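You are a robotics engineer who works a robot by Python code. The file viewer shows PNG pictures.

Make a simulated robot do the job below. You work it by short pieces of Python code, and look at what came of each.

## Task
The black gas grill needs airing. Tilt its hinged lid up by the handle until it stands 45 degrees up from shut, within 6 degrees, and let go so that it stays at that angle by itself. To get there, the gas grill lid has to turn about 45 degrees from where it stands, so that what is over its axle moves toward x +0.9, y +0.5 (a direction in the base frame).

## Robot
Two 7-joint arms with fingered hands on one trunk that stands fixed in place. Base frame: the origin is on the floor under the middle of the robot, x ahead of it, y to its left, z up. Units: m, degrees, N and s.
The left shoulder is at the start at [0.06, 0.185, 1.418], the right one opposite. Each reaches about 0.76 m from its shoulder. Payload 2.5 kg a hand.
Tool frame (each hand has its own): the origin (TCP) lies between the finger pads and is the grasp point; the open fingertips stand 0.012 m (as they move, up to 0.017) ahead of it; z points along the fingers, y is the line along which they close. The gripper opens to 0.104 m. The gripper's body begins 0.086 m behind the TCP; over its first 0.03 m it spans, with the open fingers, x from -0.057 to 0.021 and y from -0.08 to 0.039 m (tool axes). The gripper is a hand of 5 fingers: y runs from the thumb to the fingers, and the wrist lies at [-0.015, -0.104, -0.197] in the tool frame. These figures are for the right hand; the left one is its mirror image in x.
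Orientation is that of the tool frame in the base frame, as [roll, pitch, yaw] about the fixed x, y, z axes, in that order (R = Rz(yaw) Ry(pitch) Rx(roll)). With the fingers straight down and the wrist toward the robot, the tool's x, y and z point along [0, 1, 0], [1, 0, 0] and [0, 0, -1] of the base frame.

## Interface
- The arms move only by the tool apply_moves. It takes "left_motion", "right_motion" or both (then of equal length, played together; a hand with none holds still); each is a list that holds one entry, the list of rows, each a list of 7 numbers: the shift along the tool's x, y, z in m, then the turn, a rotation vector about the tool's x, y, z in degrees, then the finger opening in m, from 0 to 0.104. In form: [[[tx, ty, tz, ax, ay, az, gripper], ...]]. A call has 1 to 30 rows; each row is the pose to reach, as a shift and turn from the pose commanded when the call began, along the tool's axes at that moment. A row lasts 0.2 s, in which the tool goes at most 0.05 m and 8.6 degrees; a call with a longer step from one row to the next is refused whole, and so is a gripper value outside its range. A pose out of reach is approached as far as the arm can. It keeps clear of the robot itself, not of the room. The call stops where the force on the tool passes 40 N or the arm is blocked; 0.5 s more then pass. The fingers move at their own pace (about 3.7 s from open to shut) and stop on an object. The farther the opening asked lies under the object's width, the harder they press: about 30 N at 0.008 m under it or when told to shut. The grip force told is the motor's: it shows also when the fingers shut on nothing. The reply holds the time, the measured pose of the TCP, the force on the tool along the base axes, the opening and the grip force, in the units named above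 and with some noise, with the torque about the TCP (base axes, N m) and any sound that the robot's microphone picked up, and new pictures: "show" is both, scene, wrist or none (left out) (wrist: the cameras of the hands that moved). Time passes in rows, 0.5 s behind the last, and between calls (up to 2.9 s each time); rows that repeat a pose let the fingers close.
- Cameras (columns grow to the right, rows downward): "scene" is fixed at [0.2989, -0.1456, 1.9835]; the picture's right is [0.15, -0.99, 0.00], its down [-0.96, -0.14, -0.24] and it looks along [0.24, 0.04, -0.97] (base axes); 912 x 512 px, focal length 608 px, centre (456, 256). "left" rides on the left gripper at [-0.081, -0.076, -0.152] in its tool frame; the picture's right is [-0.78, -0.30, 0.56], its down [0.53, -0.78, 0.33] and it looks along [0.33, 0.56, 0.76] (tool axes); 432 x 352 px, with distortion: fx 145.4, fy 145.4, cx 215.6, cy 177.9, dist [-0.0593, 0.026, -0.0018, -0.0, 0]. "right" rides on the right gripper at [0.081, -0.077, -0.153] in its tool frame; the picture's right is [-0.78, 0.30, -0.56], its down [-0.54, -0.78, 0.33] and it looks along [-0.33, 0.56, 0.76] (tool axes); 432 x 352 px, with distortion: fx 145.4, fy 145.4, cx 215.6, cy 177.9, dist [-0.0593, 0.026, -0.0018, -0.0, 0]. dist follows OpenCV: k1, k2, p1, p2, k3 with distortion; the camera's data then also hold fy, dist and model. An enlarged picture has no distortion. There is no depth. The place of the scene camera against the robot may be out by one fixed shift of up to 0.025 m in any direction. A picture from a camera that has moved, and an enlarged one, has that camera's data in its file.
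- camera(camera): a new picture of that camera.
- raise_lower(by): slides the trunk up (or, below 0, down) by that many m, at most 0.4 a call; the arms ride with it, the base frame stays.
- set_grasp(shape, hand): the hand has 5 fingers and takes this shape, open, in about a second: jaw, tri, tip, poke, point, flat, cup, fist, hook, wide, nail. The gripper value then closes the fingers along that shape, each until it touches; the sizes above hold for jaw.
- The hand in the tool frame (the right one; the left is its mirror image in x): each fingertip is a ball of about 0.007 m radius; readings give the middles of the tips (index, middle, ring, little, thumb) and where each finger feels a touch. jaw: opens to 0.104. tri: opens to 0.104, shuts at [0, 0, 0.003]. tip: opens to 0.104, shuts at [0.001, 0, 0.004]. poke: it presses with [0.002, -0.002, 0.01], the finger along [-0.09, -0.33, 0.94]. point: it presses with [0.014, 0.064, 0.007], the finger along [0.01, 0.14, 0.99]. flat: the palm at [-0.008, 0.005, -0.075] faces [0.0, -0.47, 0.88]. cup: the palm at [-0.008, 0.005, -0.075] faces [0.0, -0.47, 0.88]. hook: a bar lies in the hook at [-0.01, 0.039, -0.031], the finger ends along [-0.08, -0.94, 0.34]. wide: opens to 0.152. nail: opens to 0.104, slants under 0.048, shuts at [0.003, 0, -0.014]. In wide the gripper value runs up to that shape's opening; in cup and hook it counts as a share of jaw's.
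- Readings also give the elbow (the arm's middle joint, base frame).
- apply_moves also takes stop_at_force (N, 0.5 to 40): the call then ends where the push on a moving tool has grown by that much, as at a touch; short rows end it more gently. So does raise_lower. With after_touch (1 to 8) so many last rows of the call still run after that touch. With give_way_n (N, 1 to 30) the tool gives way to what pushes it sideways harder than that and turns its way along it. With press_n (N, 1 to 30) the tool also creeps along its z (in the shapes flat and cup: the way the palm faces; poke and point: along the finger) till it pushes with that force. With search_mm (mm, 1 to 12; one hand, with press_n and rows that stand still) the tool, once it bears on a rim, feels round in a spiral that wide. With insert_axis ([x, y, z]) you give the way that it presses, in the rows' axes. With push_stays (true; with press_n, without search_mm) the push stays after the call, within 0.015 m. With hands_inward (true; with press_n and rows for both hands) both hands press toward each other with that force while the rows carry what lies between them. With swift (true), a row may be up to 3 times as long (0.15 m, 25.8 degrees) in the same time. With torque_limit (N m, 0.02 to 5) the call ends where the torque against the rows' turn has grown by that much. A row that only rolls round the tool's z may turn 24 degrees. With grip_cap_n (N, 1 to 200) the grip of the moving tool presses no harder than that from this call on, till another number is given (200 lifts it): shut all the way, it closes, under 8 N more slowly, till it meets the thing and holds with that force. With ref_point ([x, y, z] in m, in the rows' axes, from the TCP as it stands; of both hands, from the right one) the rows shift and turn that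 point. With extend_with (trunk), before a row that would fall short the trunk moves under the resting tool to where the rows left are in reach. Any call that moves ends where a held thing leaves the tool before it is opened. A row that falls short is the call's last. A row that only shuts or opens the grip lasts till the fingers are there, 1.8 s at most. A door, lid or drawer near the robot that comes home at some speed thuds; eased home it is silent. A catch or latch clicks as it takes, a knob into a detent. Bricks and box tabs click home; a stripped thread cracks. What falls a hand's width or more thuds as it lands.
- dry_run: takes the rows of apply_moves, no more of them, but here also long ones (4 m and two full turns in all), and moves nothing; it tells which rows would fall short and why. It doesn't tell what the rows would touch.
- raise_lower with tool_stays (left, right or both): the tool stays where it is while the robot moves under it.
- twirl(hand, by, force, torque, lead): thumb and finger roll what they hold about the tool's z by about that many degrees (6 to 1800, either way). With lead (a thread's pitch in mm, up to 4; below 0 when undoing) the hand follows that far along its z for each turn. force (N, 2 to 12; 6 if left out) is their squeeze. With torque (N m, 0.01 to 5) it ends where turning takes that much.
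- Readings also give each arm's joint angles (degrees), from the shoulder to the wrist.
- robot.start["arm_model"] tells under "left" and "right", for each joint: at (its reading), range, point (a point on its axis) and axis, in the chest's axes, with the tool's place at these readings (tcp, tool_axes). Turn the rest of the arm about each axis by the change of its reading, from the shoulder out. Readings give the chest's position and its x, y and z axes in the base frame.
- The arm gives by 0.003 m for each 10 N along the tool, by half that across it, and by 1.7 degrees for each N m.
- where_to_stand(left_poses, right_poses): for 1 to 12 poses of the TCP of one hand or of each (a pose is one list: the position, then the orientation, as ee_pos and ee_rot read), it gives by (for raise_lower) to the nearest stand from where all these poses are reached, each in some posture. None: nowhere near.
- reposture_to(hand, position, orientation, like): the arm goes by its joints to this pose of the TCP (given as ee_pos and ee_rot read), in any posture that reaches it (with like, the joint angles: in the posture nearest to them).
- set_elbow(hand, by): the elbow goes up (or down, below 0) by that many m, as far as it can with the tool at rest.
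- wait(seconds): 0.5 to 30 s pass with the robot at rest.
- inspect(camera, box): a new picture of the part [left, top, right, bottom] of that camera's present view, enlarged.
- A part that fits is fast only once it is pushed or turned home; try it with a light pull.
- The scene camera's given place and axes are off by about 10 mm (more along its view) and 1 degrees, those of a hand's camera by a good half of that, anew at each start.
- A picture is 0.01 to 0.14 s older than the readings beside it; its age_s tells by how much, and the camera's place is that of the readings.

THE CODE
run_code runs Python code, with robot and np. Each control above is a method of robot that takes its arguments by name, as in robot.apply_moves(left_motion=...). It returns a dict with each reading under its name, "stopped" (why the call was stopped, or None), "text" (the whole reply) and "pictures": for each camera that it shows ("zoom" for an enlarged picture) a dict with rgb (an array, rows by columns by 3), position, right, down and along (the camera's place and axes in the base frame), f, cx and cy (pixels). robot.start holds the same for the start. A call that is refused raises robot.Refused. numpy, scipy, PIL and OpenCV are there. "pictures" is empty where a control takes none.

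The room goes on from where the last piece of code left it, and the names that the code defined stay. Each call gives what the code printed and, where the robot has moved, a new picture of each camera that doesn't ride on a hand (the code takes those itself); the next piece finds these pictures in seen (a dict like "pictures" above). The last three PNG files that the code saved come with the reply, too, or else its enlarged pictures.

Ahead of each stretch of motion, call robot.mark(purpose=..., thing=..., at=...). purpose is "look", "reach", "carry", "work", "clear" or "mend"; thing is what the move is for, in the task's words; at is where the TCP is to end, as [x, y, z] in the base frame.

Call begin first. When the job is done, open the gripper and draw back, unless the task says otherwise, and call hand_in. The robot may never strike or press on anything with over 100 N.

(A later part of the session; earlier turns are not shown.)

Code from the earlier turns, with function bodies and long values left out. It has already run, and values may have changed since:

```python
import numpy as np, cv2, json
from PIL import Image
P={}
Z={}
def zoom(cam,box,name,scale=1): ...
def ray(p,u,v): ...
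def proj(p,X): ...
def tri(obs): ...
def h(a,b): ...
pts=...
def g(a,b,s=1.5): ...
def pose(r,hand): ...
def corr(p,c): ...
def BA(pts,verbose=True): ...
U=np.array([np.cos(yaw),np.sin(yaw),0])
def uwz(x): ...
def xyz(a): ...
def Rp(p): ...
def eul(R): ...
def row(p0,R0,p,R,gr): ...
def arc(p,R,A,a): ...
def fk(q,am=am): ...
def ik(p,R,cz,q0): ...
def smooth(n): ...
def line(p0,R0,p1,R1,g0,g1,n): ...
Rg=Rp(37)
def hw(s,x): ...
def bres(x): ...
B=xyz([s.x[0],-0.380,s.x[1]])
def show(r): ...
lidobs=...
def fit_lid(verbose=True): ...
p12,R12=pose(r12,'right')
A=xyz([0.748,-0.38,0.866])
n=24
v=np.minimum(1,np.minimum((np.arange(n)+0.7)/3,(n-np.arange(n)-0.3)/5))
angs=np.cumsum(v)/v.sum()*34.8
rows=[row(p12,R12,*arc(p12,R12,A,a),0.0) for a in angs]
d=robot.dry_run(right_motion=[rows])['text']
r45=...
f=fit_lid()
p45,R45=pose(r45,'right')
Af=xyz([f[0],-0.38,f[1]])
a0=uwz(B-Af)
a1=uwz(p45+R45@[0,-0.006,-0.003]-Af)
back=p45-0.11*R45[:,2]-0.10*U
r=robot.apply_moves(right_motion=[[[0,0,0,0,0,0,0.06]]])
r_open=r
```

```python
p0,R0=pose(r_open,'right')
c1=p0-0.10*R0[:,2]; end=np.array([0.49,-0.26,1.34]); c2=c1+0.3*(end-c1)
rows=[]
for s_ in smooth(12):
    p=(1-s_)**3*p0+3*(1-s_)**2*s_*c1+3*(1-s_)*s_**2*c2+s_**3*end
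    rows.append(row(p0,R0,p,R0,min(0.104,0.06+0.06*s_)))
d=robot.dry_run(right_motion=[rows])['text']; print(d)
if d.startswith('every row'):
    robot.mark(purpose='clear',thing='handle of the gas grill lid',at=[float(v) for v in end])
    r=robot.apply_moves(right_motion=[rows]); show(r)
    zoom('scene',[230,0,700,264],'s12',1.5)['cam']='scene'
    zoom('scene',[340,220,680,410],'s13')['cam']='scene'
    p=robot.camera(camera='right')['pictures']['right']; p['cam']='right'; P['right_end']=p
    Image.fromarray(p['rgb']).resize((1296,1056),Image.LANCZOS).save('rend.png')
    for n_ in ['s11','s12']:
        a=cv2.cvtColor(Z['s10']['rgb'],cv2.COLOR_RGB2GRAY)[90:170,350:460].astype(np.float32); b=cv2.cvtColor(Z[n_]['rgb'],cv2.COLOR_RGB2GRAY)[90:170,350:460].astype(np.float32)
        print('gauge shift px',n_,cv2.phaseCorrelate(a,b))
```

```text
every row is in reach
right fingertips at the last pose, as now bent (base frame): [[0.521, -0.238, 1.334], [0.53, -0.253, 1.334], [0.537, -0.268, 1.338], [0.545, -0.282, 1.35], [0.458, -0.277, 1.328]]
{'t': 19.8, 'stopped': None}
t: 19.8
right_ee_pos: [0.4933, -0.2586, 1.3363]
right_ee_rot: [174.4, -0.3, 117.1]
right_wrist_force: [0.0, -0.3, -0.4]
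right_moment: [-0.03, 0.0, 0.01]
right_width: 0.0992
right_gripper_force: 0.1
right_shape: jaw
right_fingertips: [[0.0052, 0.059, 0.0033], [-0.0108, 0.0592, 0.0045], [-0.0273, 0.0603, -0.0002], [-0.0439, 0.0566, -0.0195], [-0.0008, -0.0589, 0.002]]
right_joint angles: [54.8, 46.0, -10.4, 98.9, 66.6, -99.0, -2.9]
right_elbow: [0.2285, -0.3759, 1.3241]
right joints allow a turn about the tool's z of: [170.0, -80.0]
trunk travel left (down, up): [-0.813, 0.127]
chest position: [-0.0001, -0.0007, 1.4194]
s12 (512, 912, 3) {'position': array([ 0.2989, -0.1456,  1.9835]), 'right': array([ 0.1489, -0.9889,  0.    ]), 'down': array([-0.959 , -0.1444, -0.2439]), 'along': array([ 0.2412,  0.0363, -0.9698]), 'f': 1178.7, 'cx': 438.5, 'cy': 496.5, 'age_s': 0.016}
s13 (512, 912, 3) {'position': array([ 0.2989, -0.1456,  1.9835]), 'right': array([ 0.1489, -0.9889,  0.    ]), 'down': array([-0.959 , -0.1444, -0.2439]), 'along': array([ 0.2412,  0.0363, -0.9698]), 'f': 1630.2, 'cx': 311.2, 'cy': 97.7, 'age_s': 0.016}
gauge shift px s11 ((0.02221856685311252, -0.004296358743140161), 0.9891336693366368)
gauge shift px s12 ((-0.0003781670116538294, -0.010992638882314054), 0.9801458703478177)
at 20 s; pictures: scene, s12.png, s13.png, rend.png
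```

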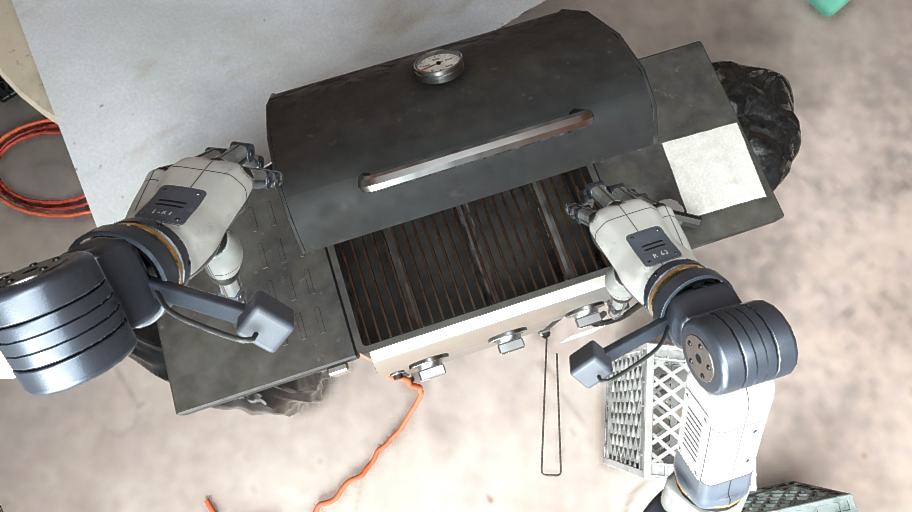

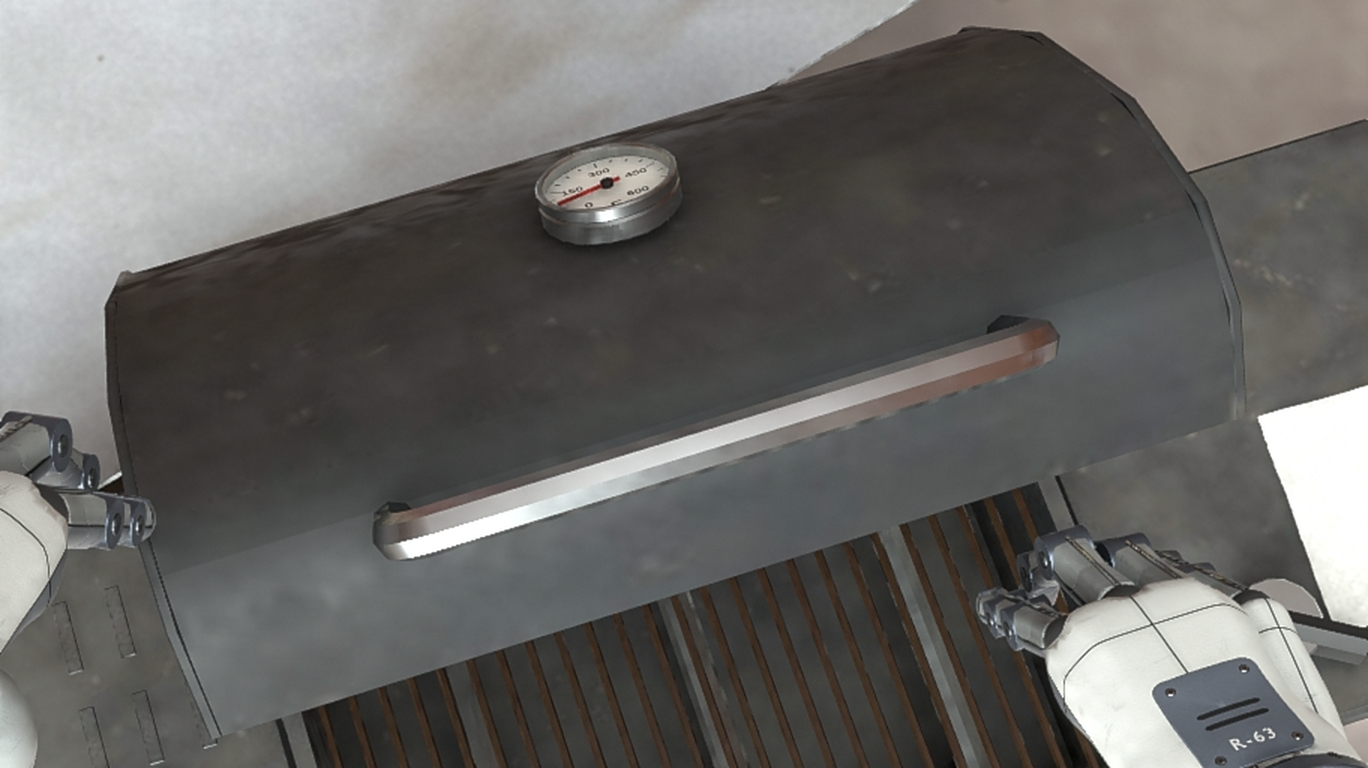

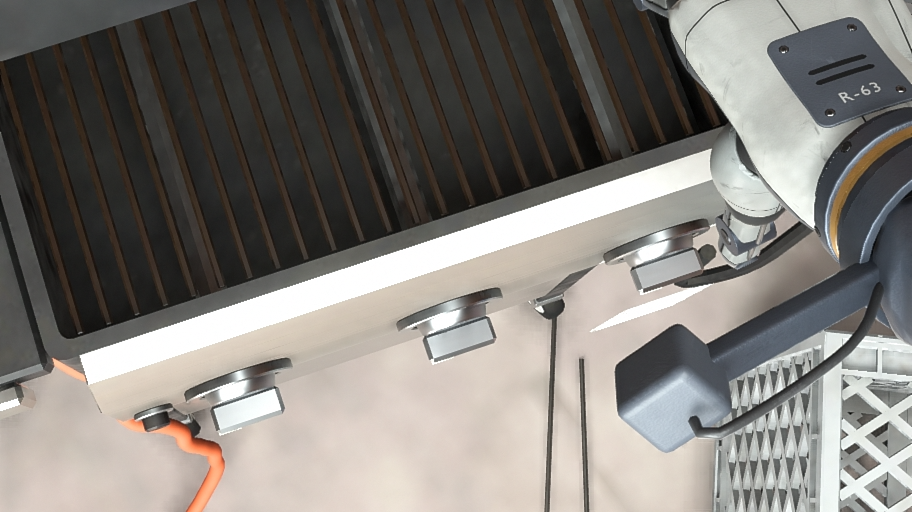

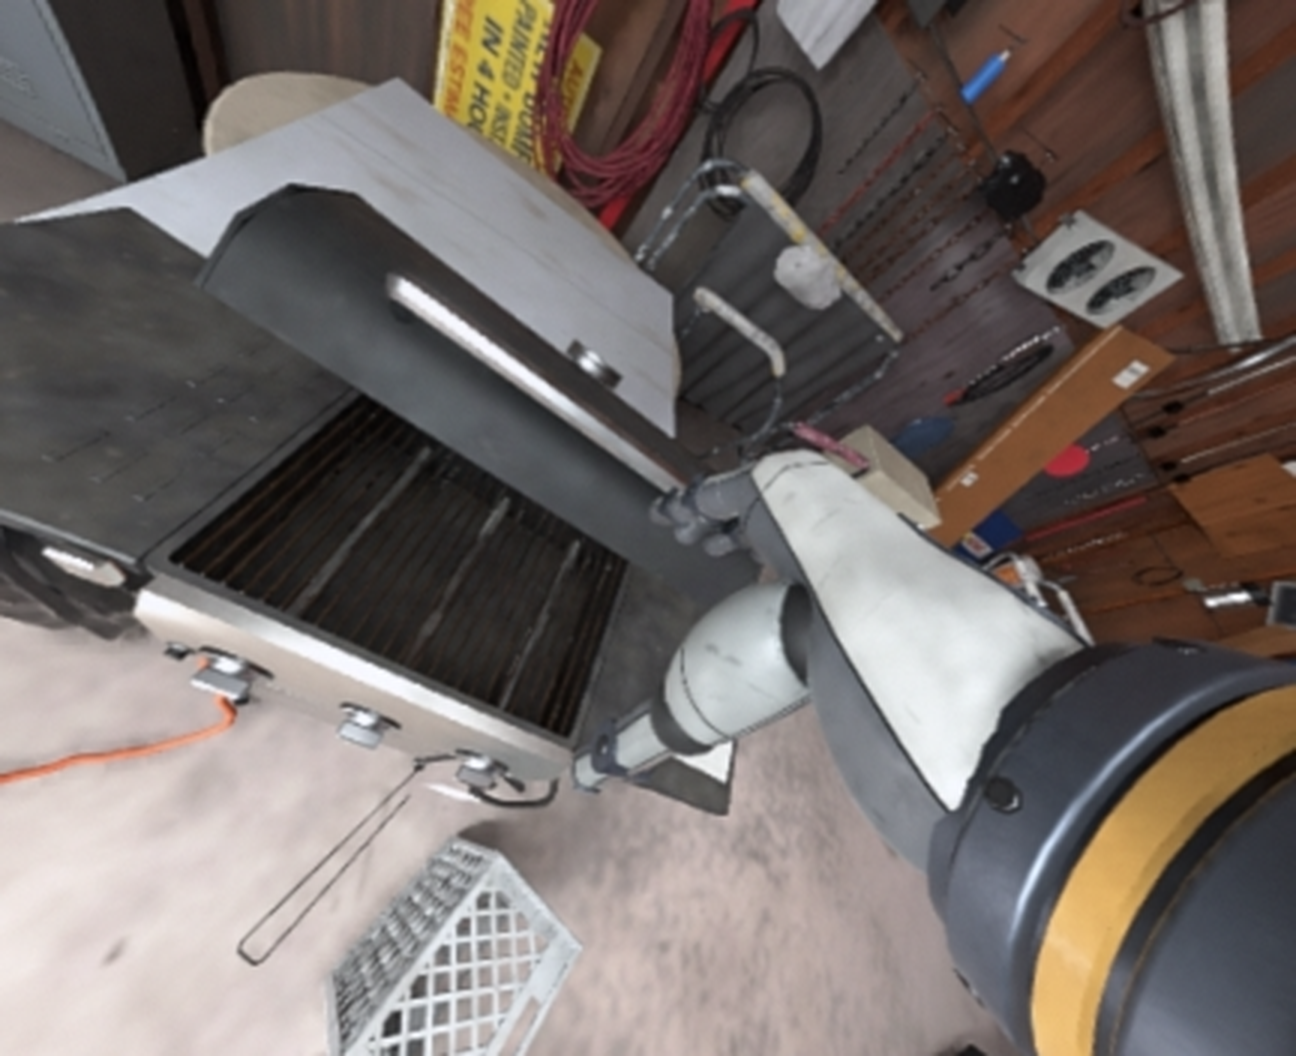

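Request:
hand_in()

```text
Handed in.
```

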